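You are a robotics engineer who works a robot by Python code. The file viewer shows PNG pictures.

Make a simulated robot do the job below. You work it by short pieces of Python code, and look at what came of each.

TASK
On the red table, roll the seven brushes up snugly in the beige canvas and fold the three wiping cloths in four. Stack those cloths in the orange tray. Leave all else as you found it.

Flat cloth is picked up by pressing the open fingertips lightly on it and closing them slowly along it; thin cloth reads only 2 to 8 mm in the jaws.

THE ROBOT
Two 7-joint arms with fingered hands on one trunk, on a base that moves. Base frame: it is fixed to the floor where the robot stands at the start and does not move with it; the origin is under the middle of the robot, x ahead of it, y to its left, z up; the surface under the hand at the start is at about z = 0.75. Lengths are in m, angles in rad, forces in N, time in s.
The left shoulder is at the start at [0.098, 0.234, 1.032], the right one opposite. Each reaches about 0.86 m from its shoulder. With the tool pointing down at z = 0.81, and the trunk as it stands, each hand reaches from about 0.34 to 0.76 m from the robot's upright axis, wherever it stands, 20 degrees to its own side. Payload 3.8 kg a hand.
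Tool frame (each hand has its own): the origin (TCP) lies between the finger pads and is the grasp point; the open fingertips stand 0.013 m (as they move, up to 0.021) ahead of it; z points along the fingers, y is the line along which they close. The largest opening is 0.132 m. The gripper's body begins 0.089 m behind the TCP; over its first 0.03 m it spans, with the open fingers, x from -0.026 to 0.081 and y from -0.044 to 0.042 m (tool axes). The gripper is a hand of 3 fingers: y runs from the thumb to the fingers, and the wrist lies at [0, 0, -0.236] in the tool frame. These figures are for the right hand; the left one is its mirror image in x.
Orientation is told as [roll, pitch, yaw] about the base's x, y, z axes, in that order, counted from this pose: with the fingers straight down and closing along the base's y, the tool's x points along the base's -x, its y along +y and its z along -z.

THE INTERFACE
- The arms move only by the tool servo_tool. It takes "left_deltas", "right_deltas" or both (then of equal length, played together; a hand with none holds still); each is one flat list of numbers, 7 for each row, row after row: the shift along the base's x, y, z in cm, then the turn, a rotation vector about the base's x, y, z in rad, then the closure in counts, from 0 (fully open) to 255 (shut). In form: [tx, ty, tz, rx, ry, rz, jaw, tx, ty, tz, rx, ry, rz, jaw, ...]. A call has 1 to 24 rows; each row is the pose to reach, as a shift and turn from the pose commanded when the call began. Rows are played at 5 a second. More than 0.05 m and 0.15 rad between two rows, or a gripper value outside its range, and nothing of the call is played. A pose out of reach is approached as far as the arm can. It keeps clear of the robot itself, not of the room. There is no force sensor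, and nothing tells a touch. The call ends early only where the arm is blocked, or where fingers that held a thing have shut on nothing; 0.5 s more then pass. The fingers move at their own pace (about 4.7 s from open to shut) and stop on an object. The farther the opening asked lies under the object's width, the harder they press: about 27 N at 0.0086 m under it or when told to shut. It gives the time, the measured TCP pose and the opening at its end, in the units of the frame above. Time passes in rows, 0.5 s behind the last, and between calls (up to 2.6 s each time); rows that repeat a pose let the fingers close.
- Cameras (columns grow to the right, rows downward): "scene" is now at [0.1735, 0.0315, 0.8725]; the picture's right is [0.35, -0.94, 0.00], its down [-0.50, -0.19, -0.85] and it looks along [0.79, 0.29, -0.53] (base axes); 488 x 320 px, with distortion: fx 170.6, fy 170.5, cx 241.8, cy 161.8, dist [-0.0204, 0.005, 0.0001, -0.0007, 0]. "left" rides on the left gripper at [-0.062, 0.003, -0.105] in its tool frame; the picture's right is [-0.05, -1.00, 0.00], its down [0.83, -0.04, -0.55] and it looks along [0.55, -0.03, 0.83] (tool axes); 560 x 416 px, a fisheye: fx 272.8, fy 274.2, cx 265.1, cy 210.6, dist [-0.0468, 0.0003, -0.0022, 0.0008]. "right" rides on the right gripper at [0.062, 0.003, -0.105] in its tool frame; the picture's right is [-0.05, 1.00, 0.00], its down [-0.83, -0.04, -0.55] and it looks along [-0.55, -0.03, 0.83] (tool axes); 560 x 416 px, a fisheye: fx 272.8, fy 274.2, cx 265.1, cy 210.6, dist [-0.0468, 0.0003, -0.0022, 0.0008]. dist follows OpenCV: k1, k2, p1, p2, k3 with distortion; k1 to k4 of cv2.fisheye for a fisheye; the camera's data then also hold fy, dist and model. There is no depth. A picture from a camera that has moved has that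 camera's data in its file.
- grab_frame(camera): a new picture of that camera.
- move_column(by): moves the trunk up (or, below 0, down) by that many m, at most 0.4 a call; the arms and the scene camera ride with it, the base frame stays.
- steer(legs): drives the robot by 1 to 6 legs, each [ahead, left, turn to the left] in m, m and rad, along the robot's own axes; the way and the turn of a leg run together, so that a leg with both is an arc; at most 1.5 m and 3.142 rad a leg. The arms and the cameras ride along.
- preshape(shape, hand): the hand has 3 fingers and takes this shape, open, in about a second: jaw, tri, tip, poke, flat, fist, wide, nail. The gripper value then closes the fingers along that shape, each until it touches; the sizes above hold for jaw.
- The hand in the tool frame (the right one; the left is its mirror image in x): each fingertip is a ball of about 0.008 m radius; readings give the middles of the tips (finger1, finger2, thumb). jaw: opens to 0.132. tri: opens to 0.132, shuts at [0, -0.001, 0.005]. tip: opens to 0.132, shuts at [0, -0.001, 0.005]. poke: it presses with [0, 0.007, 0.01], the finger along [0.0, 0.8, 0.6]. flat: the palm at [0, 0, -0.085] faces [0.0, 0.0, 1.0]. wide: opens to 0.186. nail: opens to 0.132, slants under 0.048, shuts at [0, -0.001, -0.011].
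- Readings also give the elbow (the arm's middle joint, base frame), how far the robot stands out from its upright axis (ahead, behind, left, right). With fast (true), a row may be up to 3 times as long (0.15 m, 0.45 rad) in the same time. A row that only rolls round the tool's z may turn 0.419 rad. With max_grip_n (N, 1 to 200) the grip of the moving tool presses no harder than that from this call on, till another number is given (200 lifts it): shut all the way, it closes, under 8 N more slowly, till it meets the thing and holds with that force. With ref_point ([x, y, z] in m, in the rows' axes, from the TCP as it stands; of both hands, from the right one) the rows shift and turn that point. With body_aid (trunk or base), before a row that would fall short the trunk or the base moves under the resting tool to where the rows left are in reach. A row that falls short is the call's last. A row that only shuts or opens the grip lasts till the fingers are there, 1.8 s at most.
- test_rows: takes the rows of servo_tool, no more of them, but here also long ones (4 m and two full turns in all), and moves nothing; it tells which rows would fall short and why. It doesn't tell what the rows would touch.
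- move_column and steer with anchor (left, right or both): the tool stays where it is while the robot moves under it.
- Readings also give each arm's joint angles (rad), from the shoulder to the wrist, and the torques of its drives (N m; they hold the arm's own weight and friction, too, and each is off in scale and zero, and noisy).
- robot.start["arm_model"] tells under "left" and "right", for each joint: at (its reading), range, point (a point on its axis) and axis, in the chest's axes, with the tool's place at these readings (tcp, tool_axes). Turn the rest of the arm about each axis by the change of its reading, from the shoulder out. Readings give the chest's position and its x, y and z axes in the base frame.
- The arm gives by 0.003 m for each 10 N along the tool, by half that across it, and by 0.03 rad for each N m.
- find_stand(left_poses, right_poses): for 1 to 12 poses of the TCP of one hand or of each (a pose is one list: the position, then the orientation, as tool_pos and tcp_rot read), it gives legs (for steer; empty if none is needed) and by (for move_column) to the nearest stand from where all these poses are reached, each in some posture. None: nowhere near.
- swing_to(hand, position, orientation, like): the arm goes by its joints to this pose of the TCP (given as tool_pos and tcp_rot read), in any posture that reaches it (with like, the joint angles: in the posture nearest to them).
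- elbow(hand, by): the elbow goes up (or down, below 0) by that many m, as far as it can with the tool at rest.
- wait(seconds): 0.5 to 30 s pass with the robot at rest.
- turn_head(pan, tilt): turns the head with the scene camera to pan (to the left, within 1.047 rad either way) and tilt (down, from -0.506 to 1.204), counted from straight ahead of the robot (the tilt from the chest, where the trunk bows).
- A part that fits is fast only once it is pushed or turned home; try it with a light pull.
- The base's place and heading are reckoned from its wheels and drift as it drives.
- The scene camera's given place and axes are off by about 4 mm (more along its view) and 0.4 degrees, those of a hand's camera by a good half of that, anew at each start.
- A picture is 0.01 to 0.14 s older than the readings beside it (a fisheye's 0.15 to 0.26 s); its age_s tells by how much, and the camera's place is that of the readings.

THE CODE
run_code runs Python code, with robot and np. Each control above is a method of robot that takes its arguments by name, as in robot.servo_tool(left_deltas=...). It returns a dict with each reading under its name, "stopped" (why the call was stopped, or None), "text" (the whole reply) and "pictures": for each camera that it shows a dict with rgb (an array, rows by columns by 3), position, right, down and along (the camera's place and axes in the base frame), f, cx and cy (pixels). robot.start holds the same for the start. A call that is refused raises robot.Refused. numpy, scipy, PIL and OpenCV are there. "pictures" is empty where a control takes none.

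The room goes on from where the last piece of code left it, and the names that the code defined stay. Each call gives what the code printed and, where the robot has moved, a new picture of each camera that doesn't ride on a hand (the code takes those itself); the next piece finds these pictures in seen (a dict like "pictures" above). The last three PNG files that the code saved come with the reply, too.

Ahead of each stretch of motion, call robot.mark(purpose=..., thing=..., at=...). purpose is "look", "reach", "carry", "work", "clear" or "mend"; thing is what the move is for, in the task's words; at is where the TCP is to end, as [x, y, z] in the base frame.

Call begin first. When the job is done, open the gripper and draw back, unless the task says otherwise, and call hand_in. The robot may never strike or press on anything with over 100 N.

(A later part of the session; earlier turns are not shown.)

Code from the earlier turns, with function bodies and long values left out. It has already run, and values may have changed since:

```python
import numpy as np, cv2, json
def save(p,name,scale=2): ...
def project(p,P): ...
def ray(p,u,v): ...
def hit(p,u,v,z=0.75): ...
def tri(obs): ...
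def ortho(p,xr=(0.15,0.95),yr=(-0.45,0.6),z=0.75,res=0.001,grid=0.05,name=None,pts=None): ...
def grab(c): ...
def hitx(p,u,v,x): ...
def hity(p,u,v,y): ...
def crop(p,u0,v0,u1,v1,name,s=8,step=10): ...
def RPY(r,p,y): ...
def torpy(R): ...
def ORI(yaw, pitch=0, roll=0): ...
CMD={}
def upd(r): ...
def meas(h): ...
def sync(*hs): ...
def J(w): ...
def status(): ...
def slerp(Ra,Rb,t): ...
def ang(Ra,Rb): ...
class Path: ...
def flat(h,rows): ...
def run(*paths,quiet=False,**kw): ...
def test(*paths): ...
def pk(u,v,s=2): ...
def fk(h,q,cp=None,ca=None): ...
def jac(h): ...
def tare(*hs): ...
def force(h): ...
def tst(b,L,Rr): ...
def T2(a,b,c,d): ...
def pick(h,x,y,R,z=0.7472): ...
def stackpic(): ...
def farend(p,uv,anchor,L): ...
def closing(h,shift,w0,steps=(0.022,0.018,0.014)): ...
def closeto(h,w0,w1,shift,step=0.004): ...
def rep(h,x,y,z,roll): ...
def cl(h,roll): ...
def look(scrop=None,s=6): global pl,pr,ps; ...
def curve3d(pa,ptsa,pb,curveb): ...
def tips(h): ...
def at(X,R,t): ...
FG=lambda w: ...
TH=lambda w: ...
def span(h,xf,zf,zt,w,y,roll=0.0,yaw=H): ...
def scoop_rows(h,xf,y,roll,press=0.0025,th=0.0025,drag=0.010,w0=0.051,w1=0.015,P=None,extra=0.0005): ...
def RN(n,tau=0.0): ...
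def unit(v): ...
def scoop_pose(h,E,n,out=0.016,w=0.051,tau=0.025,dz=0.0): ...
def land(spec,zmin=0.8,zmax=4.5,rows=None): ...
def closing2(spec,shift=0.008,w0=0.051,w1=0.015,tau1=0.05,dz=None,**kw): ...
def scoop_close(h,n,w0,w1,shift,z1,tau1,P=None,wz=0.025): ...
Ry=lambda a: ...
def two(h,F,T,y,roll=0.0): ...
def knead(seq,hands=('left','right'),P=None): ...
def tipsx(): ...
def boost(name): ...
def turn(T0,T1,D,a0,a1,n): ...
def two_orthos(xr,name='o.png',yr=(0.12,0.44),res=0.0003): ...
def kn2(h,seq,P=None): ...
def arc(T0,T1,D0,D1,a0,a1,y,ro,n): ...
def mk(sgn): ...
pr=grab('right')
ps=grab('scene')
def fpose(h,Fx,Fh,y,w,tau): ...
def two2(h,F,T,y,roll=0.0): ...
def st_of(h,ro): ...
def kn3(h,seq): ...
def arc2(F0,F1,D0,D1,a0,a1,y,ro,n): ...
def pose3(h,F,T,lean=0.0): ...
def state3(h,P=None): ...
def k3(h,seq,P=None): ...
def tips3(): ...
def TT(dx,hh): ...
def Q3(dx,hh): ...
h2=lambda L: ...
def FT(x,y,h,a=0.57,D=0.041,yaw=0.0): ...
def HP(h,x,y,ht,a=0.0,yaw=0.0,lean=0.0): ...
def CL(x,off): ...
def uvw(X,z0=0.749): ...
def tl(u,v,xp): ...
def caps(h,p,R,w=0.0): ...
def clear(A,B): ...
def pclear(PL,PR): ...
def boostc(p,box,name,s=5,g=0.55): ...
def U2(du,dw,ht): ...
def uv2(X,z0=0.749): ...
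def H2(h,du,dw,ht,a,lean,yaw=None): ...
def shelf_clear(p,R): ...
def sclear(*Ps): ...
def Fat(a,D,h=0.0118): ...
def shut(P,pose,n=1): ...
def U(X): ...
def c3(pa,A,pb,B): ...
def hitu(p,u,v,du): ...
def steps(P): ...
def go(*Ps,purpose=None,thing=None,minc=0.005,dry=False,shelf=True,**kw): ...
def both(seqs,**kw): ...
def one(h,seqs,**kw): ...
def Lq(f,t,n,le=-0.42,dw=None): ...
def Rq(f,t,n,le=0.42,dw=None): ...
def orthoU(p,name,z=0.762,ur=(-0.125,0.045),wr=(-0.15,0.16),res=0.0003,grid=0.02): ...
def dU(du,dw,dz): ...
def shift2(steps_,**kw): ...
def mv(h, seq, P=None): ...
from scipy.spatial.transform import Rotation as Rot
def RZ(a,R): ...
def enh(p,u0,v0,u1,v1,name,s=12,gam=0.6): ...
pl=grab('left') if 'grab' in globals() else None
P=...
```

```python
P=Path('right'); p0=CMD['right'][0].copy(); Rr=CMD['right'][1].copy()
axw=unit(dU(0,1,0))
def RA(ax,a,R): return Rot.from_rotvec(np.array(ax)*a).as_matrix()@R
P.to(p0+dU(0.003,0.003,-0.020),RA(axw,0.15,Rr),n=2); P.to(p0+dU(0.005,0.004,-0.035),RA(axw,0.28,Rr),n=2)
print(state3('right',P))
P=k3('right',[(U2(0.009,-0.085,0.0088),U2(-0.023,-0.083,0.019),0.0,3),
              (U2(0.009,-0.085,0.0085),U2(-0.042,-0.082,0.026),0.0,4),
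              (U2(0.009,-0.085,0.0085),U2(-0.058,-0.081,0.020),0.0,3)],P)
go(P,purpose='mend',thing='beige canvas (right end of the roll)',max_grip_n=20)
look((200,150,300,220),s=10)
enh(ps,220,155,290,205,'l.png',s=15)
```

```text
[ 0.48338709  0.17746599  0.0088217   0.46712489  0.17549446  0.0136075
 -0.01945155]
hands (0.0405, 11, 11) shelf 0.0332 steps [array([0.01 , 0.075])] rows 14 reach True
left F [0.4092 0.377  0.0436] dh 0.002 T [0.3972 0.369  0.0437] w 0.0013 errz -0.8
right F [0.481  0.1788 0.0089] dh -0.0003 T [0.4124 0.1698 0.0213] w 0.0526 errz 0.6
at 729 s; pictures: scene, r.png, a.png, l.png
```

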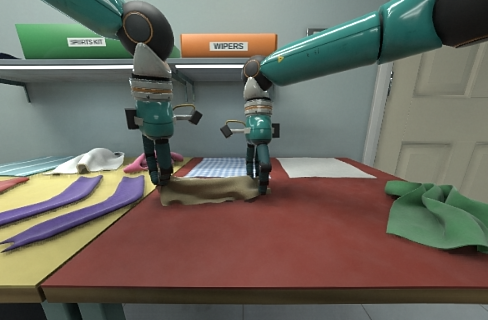

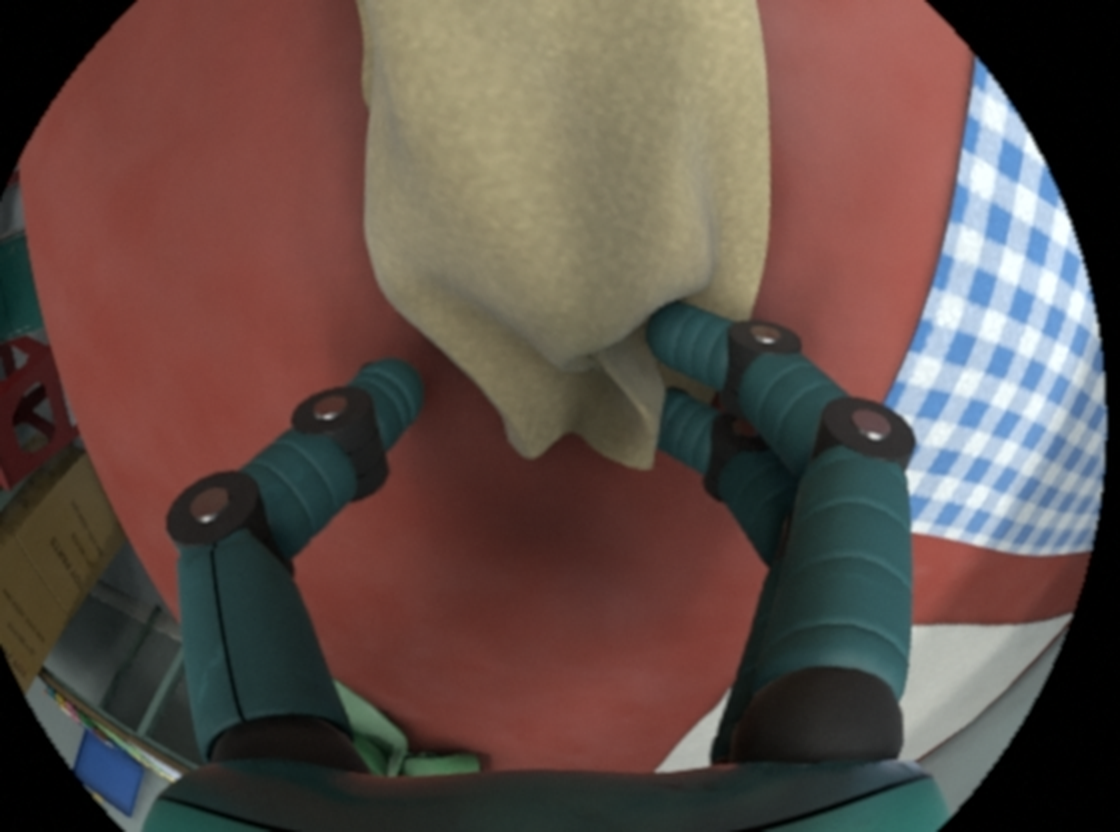

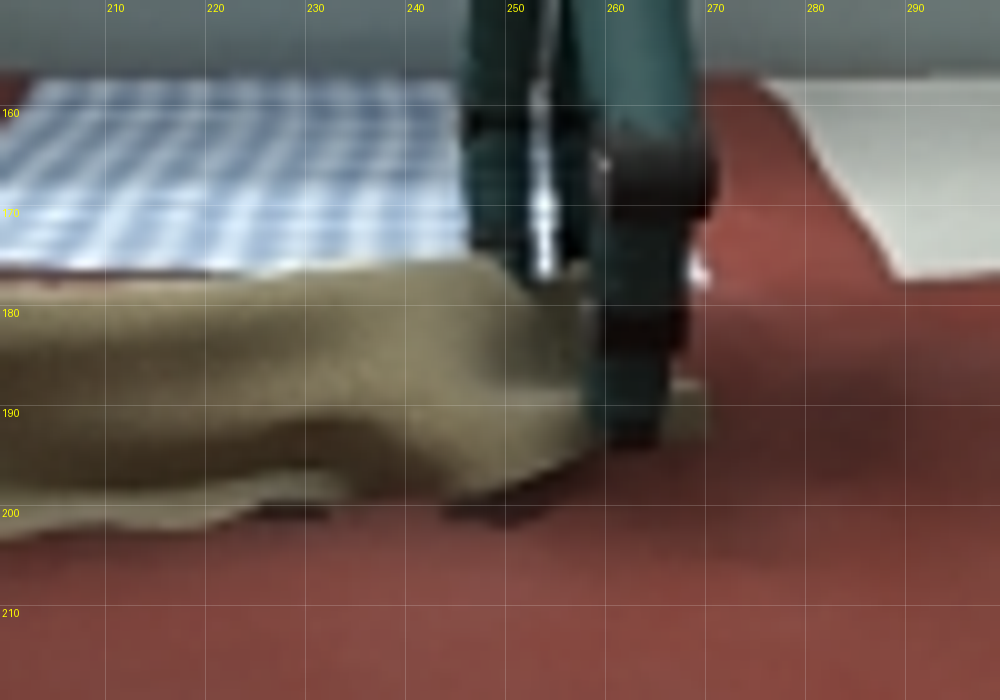

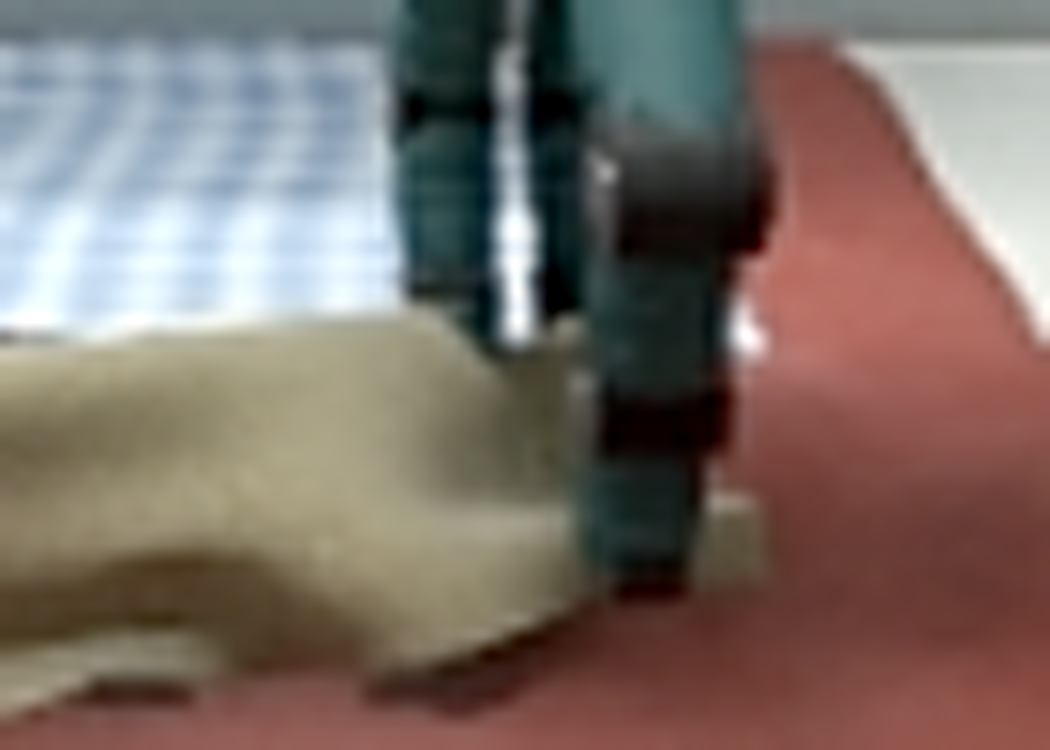

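```python
P=k3('right',[(U2(0.009,-0.085,0.0075),U2(-0.054,-0.080,0.0052),0.0,2),
              (U2(0.009,-0.085,0.0075),U2(-0.027,-0.080,0.0055),0.0,5)])
go(P,purpose='mend',thing='beige canvas (right end of the roll)',max_grip_n=20)
look((200,150,300,220),s=10)
crop(pr,170,100,370,250,'l.png',s=5,step=20)
```

```text
hands (0.0389, 11, 11) shelf 0.0902 steps [array([0.004, 0.108])] rows 7 reach True
left F [0.4092 0.377  0.0437] dh 0.002 T [0.3972 0.369  0.0437] w 0.0013 errz -0.7
right F [0.4727 0.1777 0.0101] dh 0.0009 T [0.4525 0.1761 0.0092] w 0.0137 errz 0.3
at 732 s; pictures: scene, r.png, a.png, l.png
```

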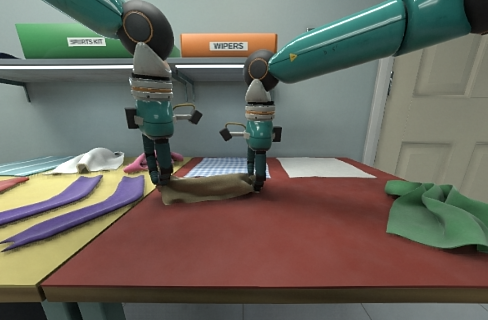

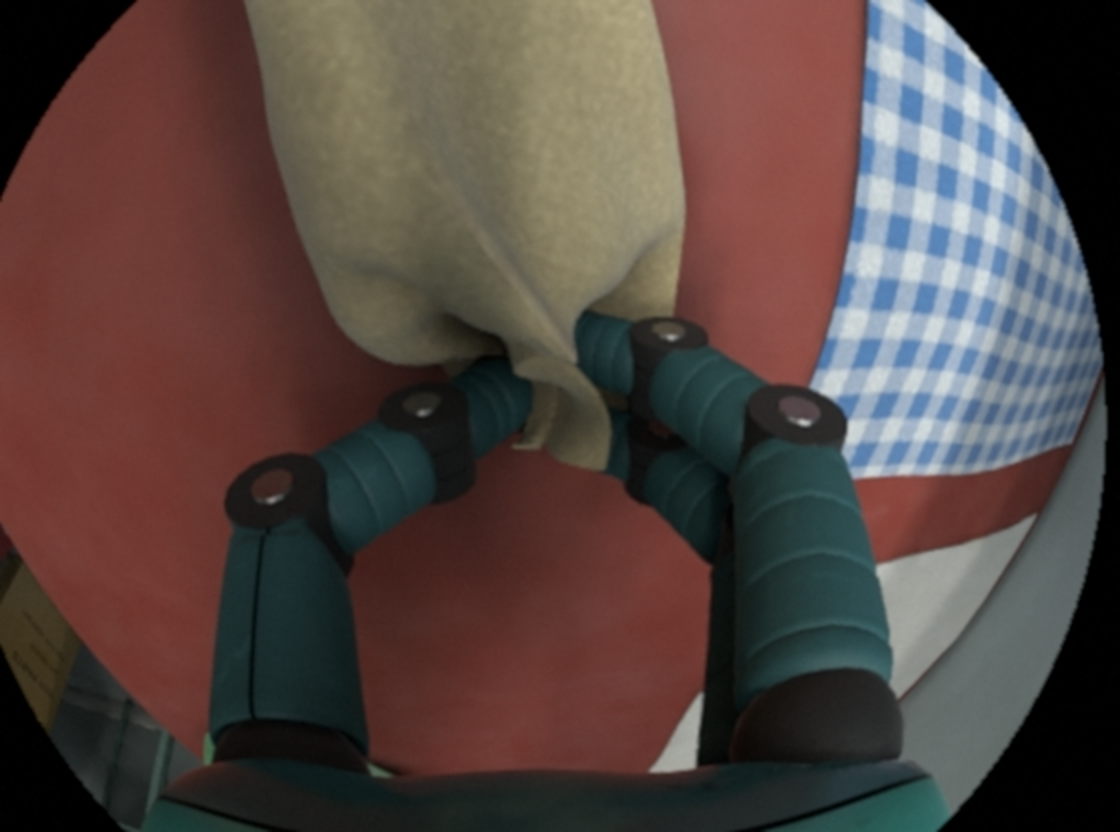

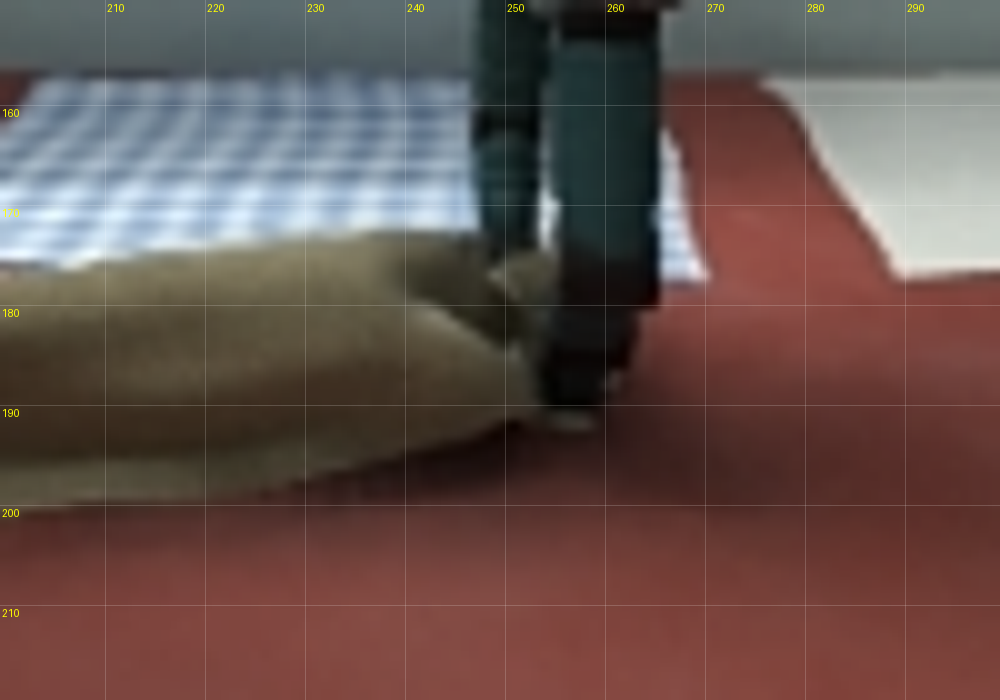

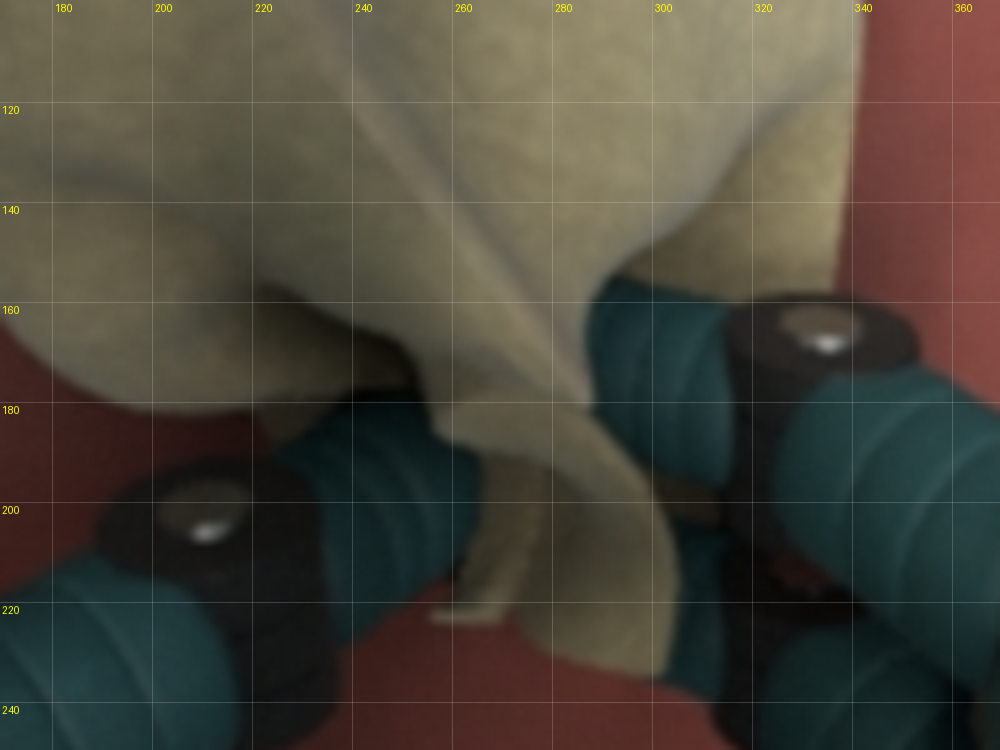

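```python
P=Path('right'); p0=CMD['right'][0].copy()
P.to(p0+[0,0,-0.002],j=255,n=1); P.hold(3)
P.to(p0+dU(-0.001,-0.003,0.012),n=2); P.to(p0+dU(-0.002,-0.007,0.026),n=2)
go(P,purpose='work',thing='beige canvas (lift the roll by its ends)',max_grip_n=20)
look((140,140,300,220),s=7)
enh(ps,220,155,290,205,'l.png',s=15)
```

```text
hands (0.0378, 11, 11) shelf 0.1049 steps [array([0.007, 0.   ])] rows 8 reach True
left F [0.4093 0.377  0.0437] dh 0.002 T [0.3973 0.369  0.0437] w 0.0013 errz -0.7
right F [0.47   0.1709 0.0347] dh -0.0001 T [0.4544 0.17   0.0361] w 0.007 errz 0.3
at 734 s; pictures: scene, r.png, a.png, l.png
```

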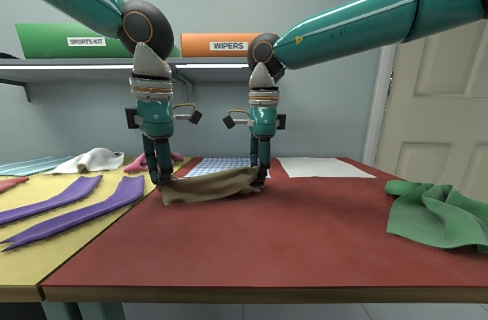

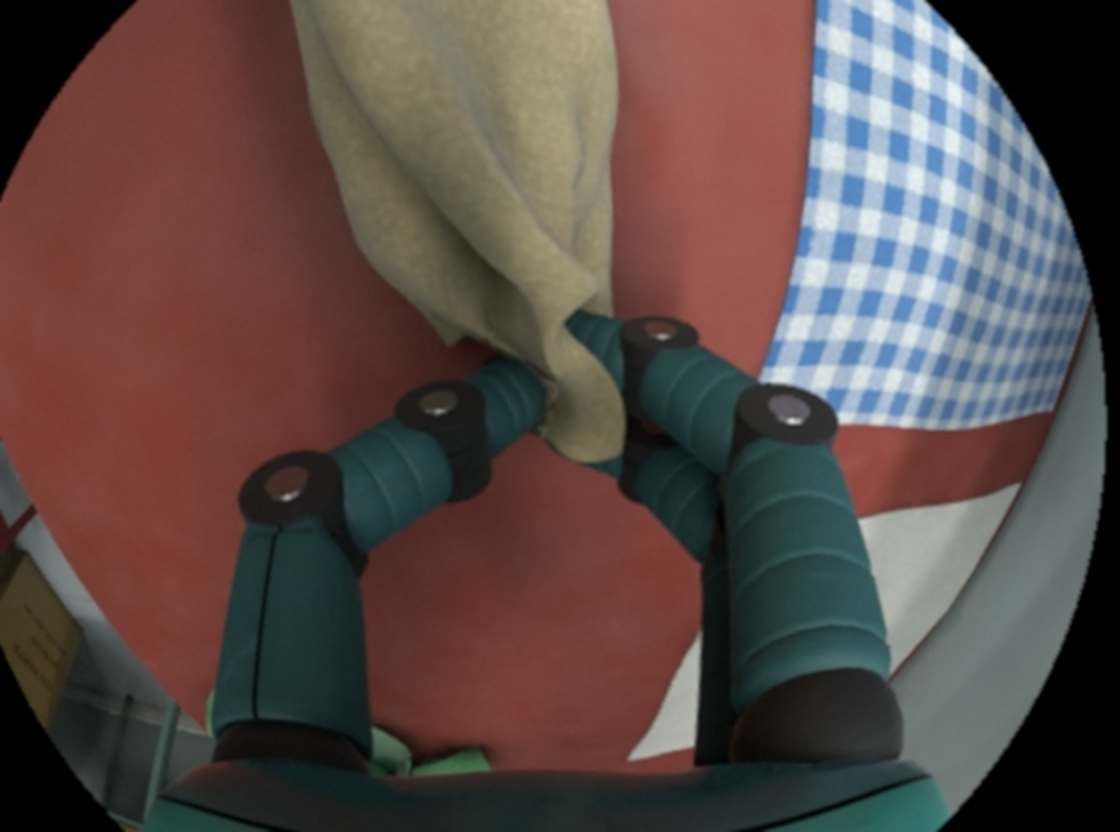

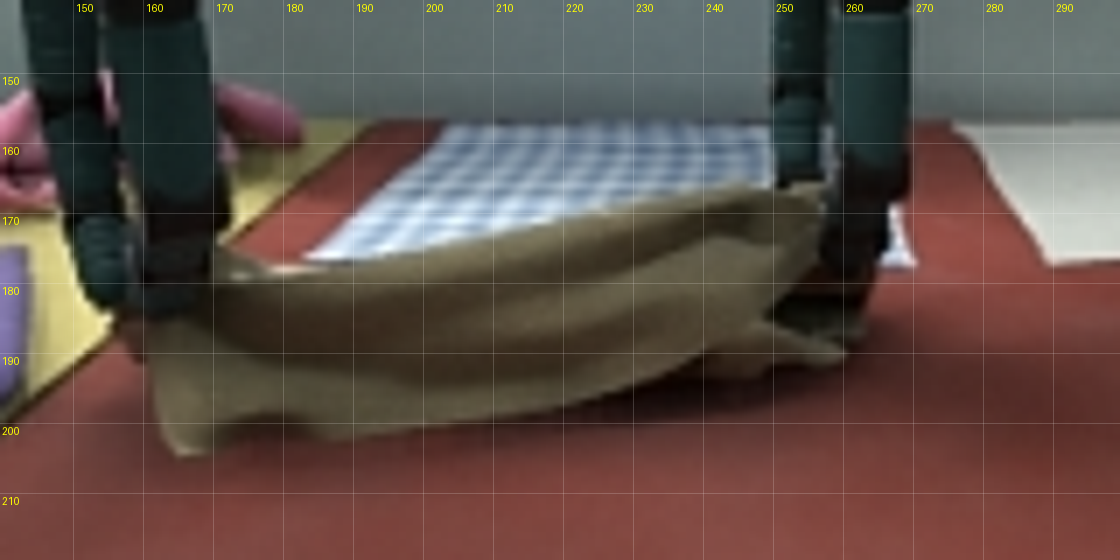

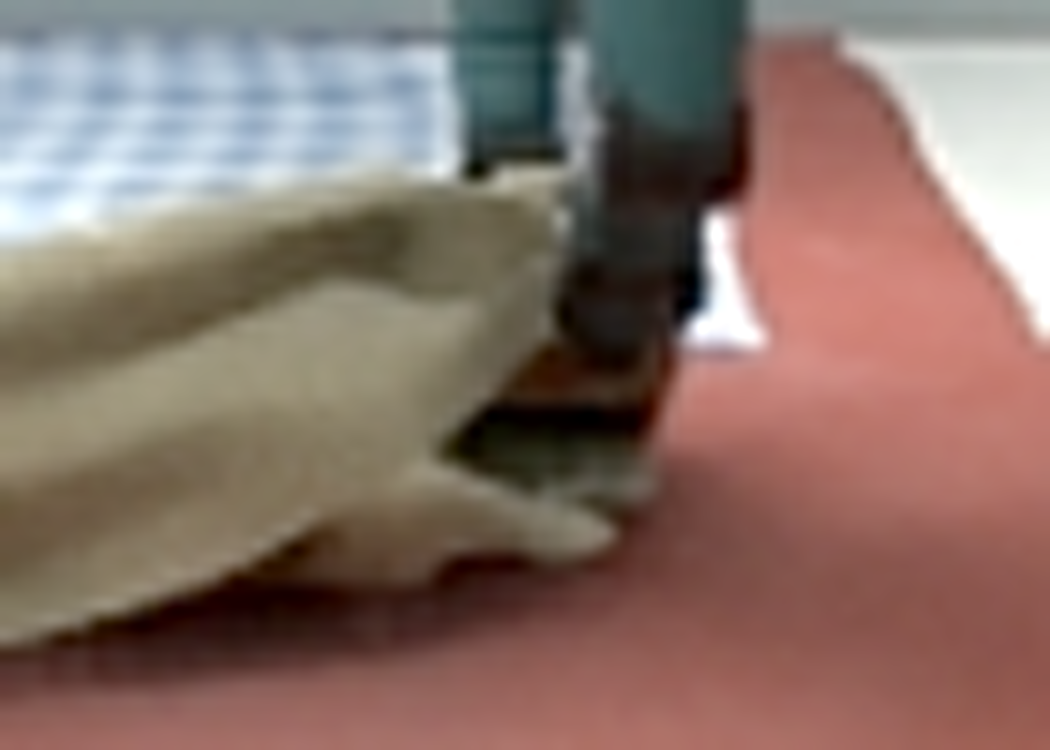

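```python
print([uv2(t) for t in tips('right')],[uv2(t) for t in tips('left')])
P=mv('right',[(-0.012,0.0,-0.004,2),(-0.022,0.001,-0.018,2)])
go(P,purpose='work',thing='beige canvas (tail to the foot of the roll)')
look((140,140,300,220),s=7)
```

```text
[array([-0.0003, -0.0778,  0.0361]), array([-0.0027, -0.1012,  0.0362]), array([-0.017 , -0.0874,  0.0376])] [array([-0.0175,  0.1137,  0.0432]), array([-0.0269,  0.1349,  0.0412]), array([-0.0355,  0.1188,  0.0422])]
hands (0.0385, 11, 11) shelf 0.1111 steps [array([0.009, 0.   ])] rows 4 reach True
left F [0.4093 0.377  0.0436] dh 0.002 T [0.3973 0.369  0.0436] w 0.0013 errz -0.8
right F [0.448  0.1682 0.0159] dh 0.0007 T [0.4325 0.1672 0.0179] w 0.0049 errz 0.1
at 735 s; pictures: scene, r.png, l.png, a.png
```

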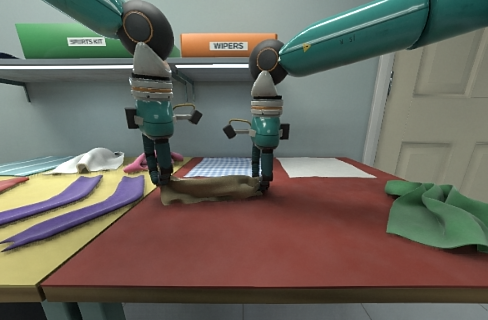

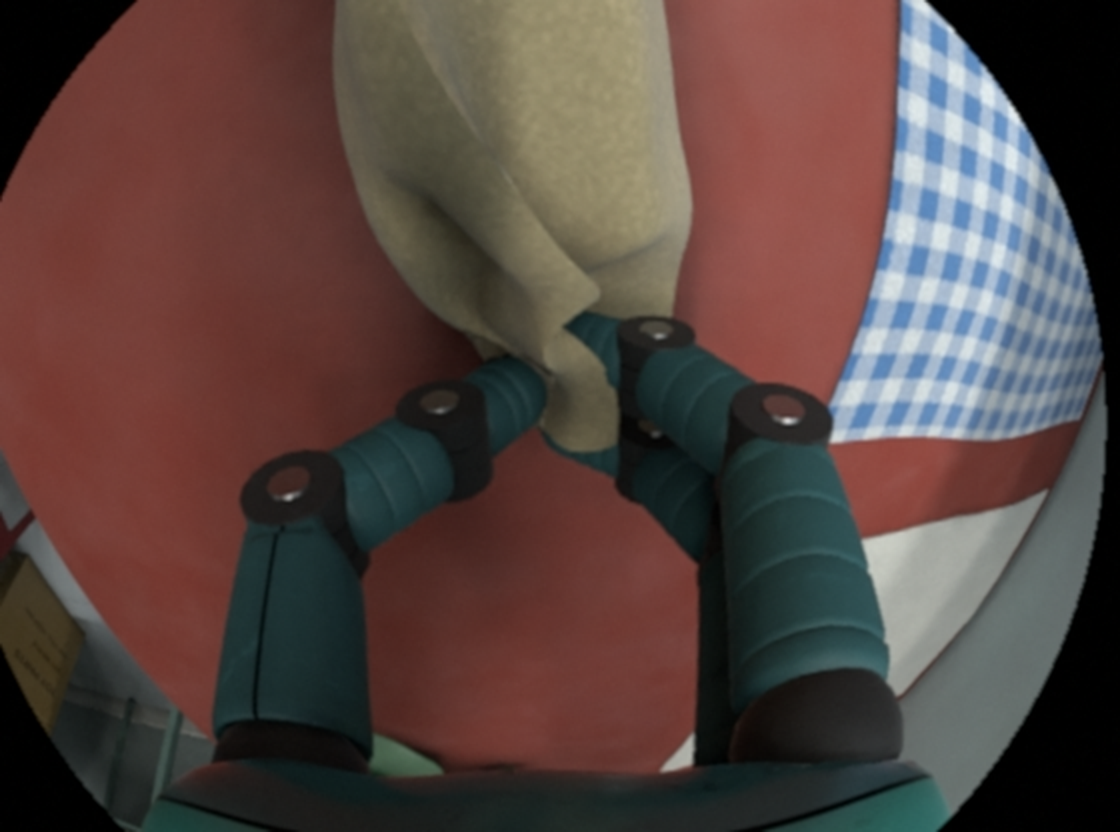

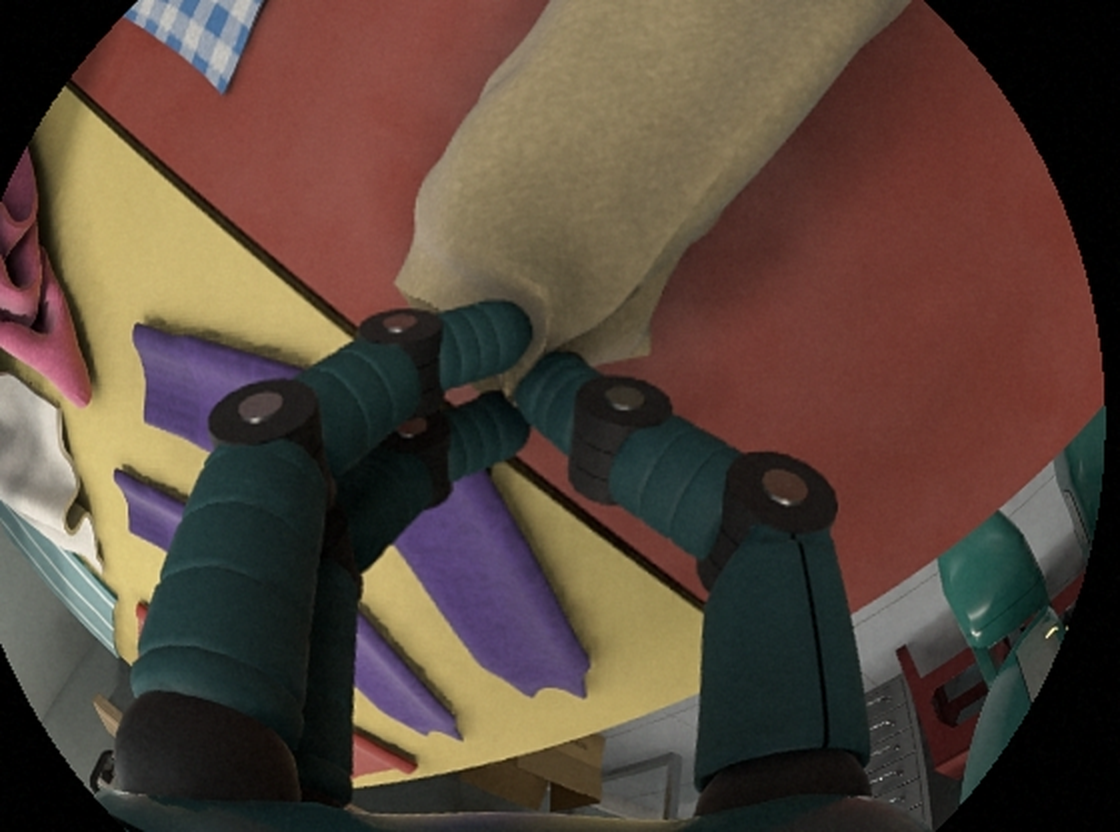

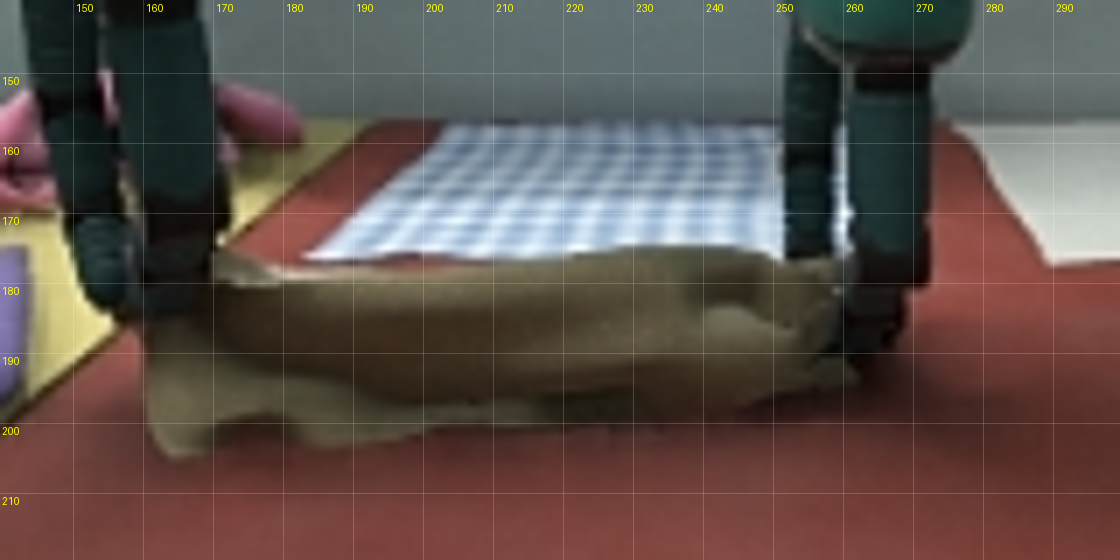

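```python
P=mv('left',[(0.002,-0.002,0.012,2),(0.003,-0.004,0.026,2)])
go(P,purpose='work',thing='beige canvas (roll the bundle onto its tail)')
look((140,140,300,220),s=7)
```

```text
hands (0.0432, 11, 11) shelf 0.173 steps [array([0.007, 0.   ])] rows 4 reach True
left F [0.4132 0.3732 0.0698] dh 0.002 T [0.4012 0.3653 0.0698] w 0.0013 errz -0.6
right F [0.448  0.1682 0.016 ] dh 0.0006 T [0.4326 0.1672 0.018 ] w 0.0049 errz 0.2
at 737 s; pictures: scene, r.png, l.png, a.png
```

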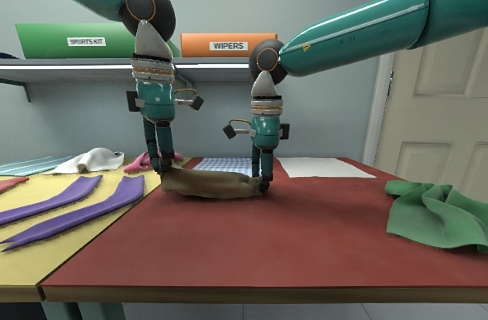

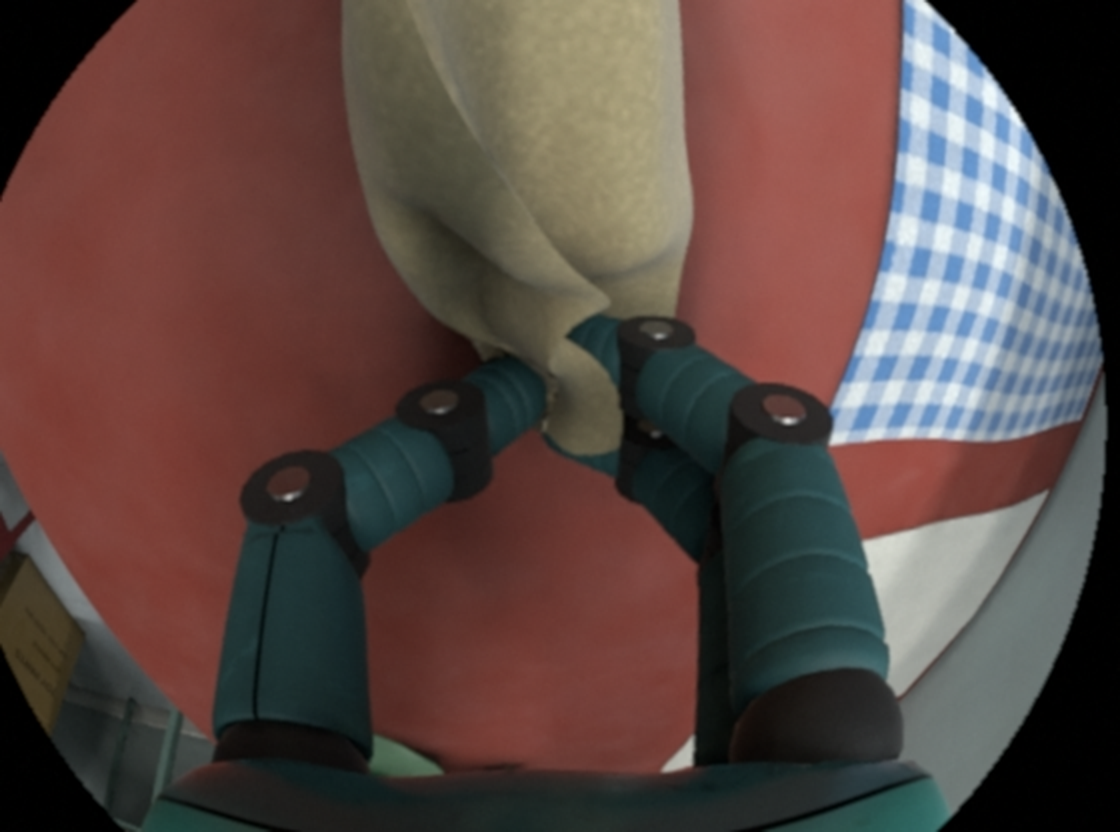

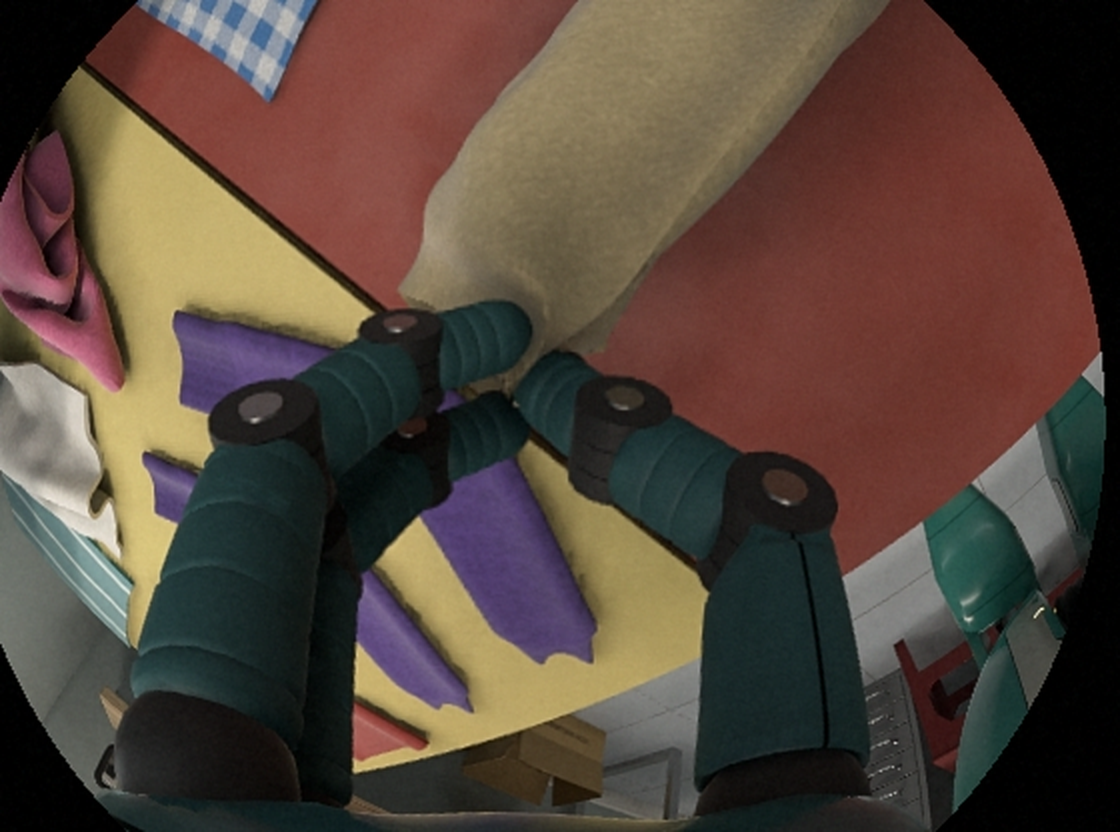

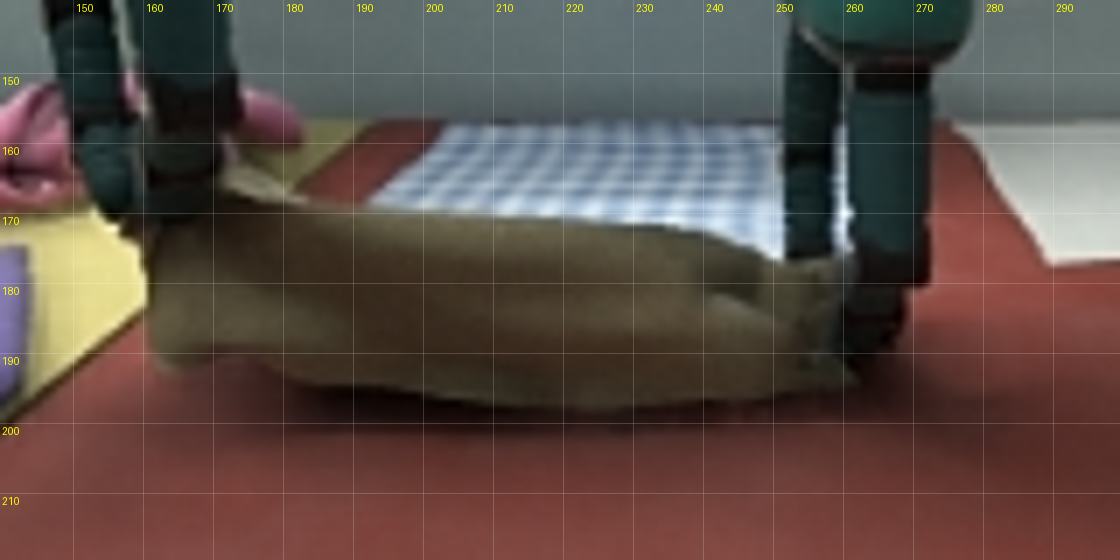

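```python
P=Path('left'); p0=CMD['left'][0].copy(); Rl=CMD['left'][1].copy()
P.to(p0+dU(-0.016,0.0,-0.012),RA(axw,-0.2,Rl),n=2)
P.to(p0+dU(-0.034,-0.001,-0.028),RA(axw,-0.32,Rl),n=2)
P.to(p0+dU(-0.046,-0.002,-0.040),RA(axw,-0.32,Rl),n=2)
go(P,purpose='work',thing='beige canvas (roll the bundle onto its tail)')
look((130,140,290,220),s=7)
```

```text
hands (0.0458, 11, 11) shelf 0.1973 steps [array([0.012, 0.1  ])] rows 6 reach True
left F [0.3692 0.363  0.0316] dh 0.004 T [0.3582 0.3558 0.029 ] w 0.0013 errz -0.6
right F [0.448  0.1682 0.0159] dh 0.0006 T [0.4325 0.1672 0.0179] w 0.0049 errz 0.1
at 738 s; pictures: scene, r.png, l.png, a.png
```

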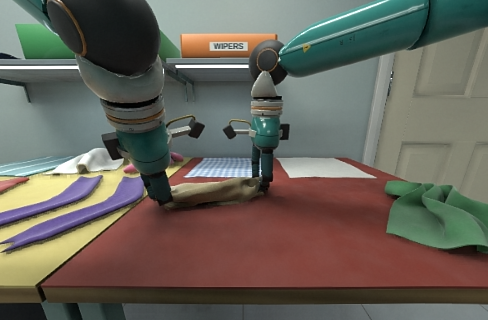

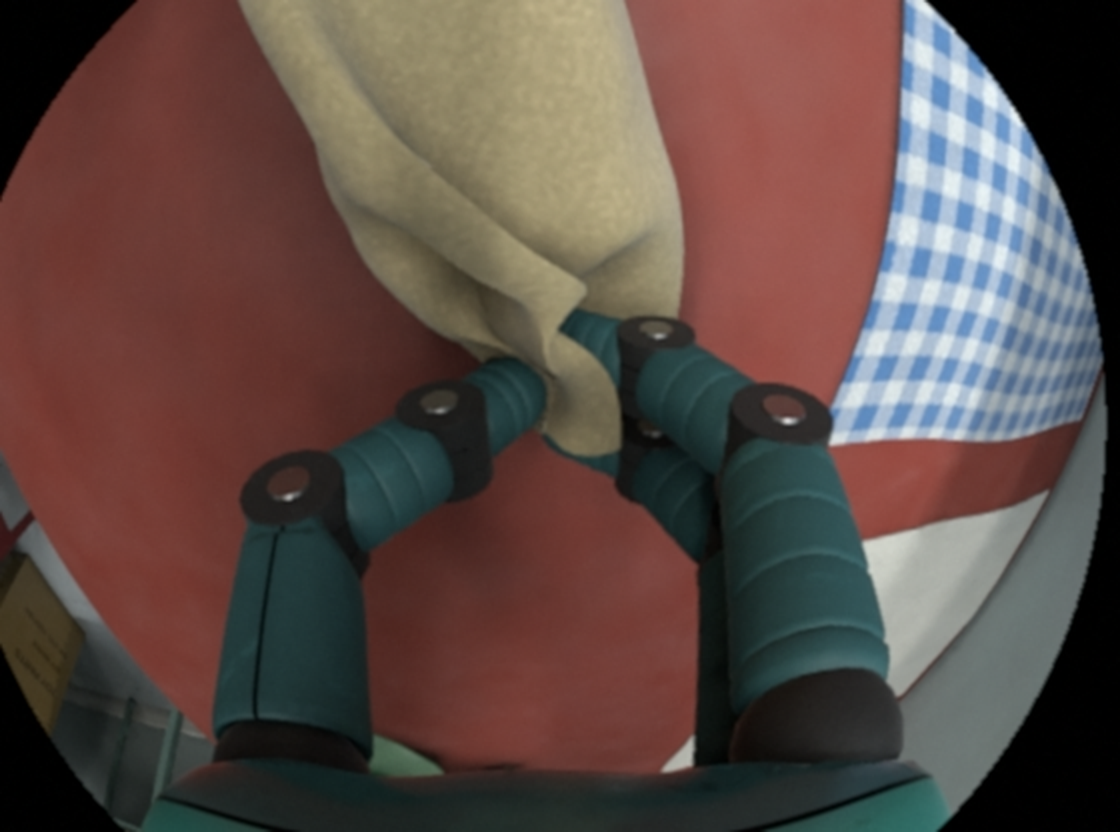

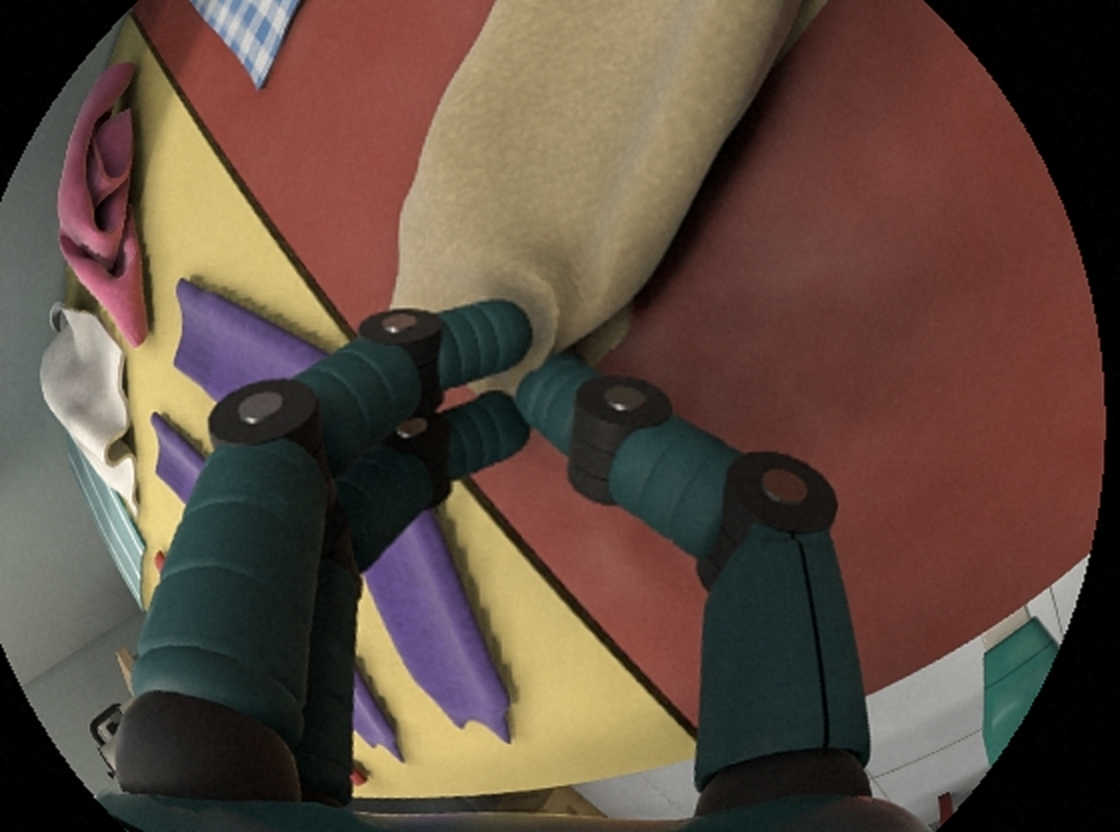

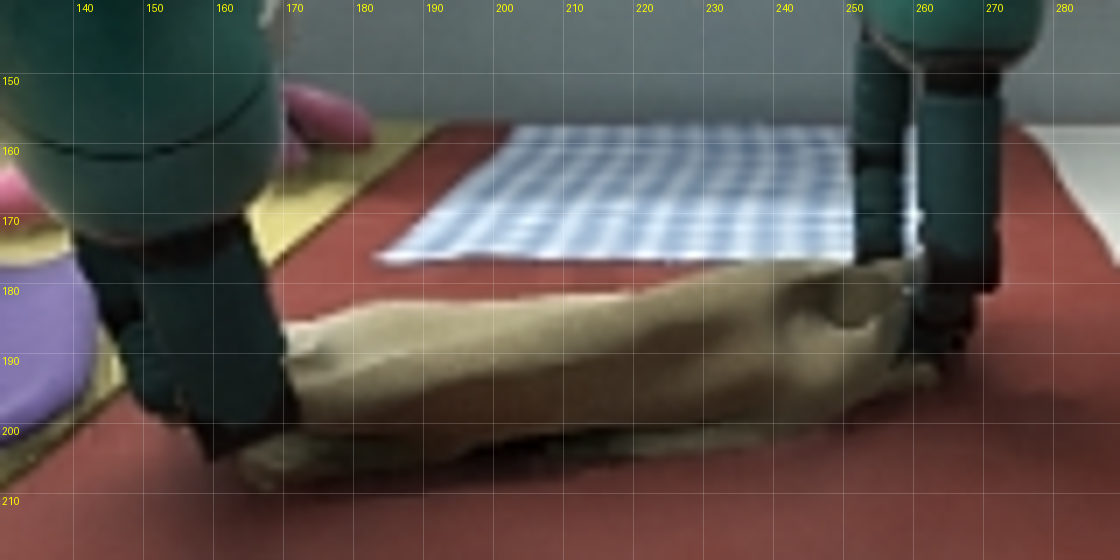

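```python
enh(ps,150,170,270,220,'b.png',s=9)
P=mv('left',[(-0.012,-0.002,-0.013,2)])
go(P,purpose='work',thing='beige canvas (roll the bundle onto its tail)')
pl=grab('left'); pr=grab('right'); ps=grab('scene')
enh(ps,150,170,270,220,'a.png',s=9)
orthoU(pl,'l.png',z=0.765,ur=(-0.13,0.03),wr=(-0.02,0.16),res=0.00022)
```

```text
hands (0.0605, 11, 11) shelf 0.2835 steps [array([0.009, 0.   ])] rows 2 reach True
left F [0.3576 0.3584 0.019 ] dh 0.004 T [0.3466 0.3512 0.0164] w 0.0013 errz -0.2
right F [0.448  0.1682 0.016 ] dh 0.0006 T [0.4325 0.1672 0.018 ] w 0.0049 errz 0.2
at 739 s; pictures: scene, b.png, a.png, l.png
```

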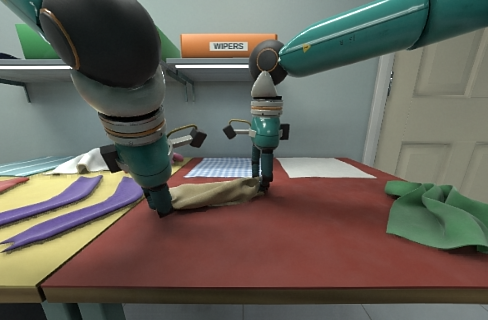

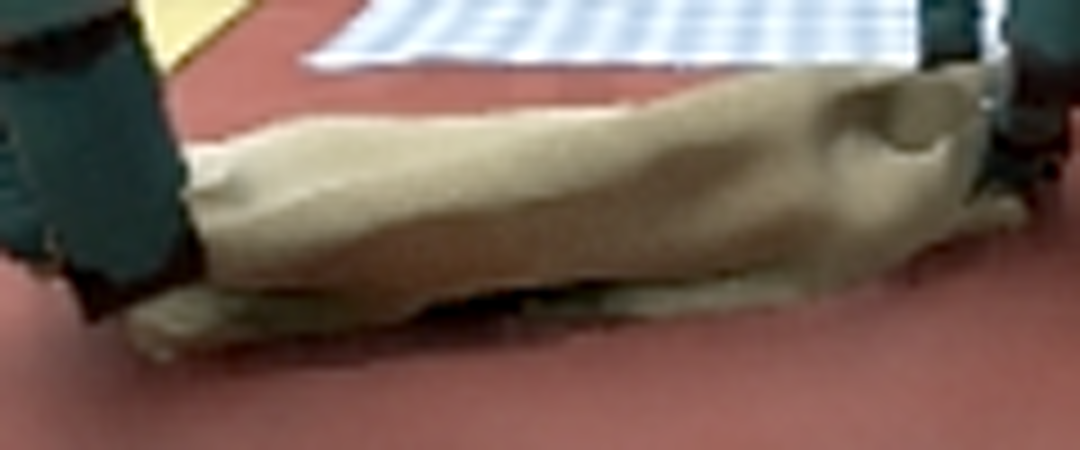

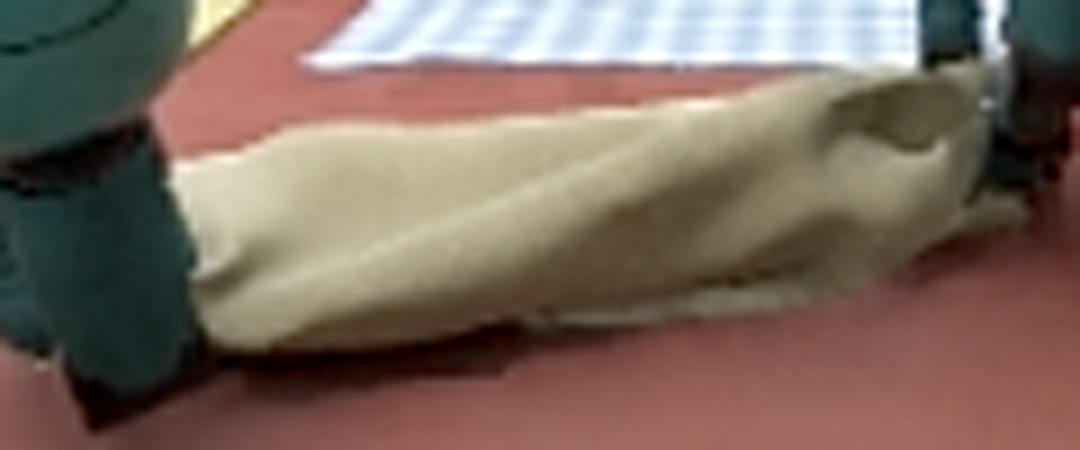

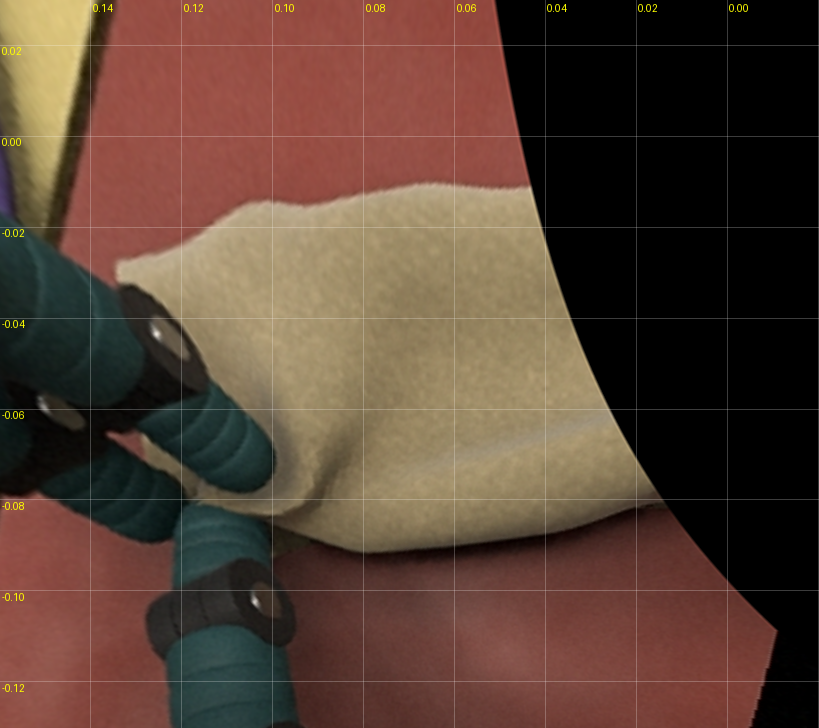

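```python
P=Path('left'); p0=CMD['left'][0].copy(); Rl=CMD['left'][1].copy()
P.to(p0+dU(-0.004,0.0,0.001),Rl,J(0.022),n=4)
P.to(p0+dU(-0.002,0.010,0.022),Rl,J(0.034),n=2)
P.to(p0+dU(0.030,0.004,0.060),RA(axw,0.30,Rl),J(0.055),n=4)
go(P,purpose='clear',thing='beige canvas (left end of the roll)')
look((130,140,290,220),s=7)
orthoU(pl,'r.png',z=0.765,ur=(-0.13,0.04),wr=(-0.06,0.16),res=0.00022)
```

```text
hands (0.0548, 11, 11) shelf 0.1999 steps [array([0.013, 0.075])] rows 10 reach True
left F [0.4086 0.3838 0.0835] dh 0.0014 T [0.3518 0.3442 0.0693] w 0.0535 errz -0.3
right F [0.448  0.1682 0.0159] dh 0.0006 T [0.4325 0.1672 0.0179] w 0.0049 errz 0.1
at 742 s; pictures: scene, l.png, a.png, r.png
```

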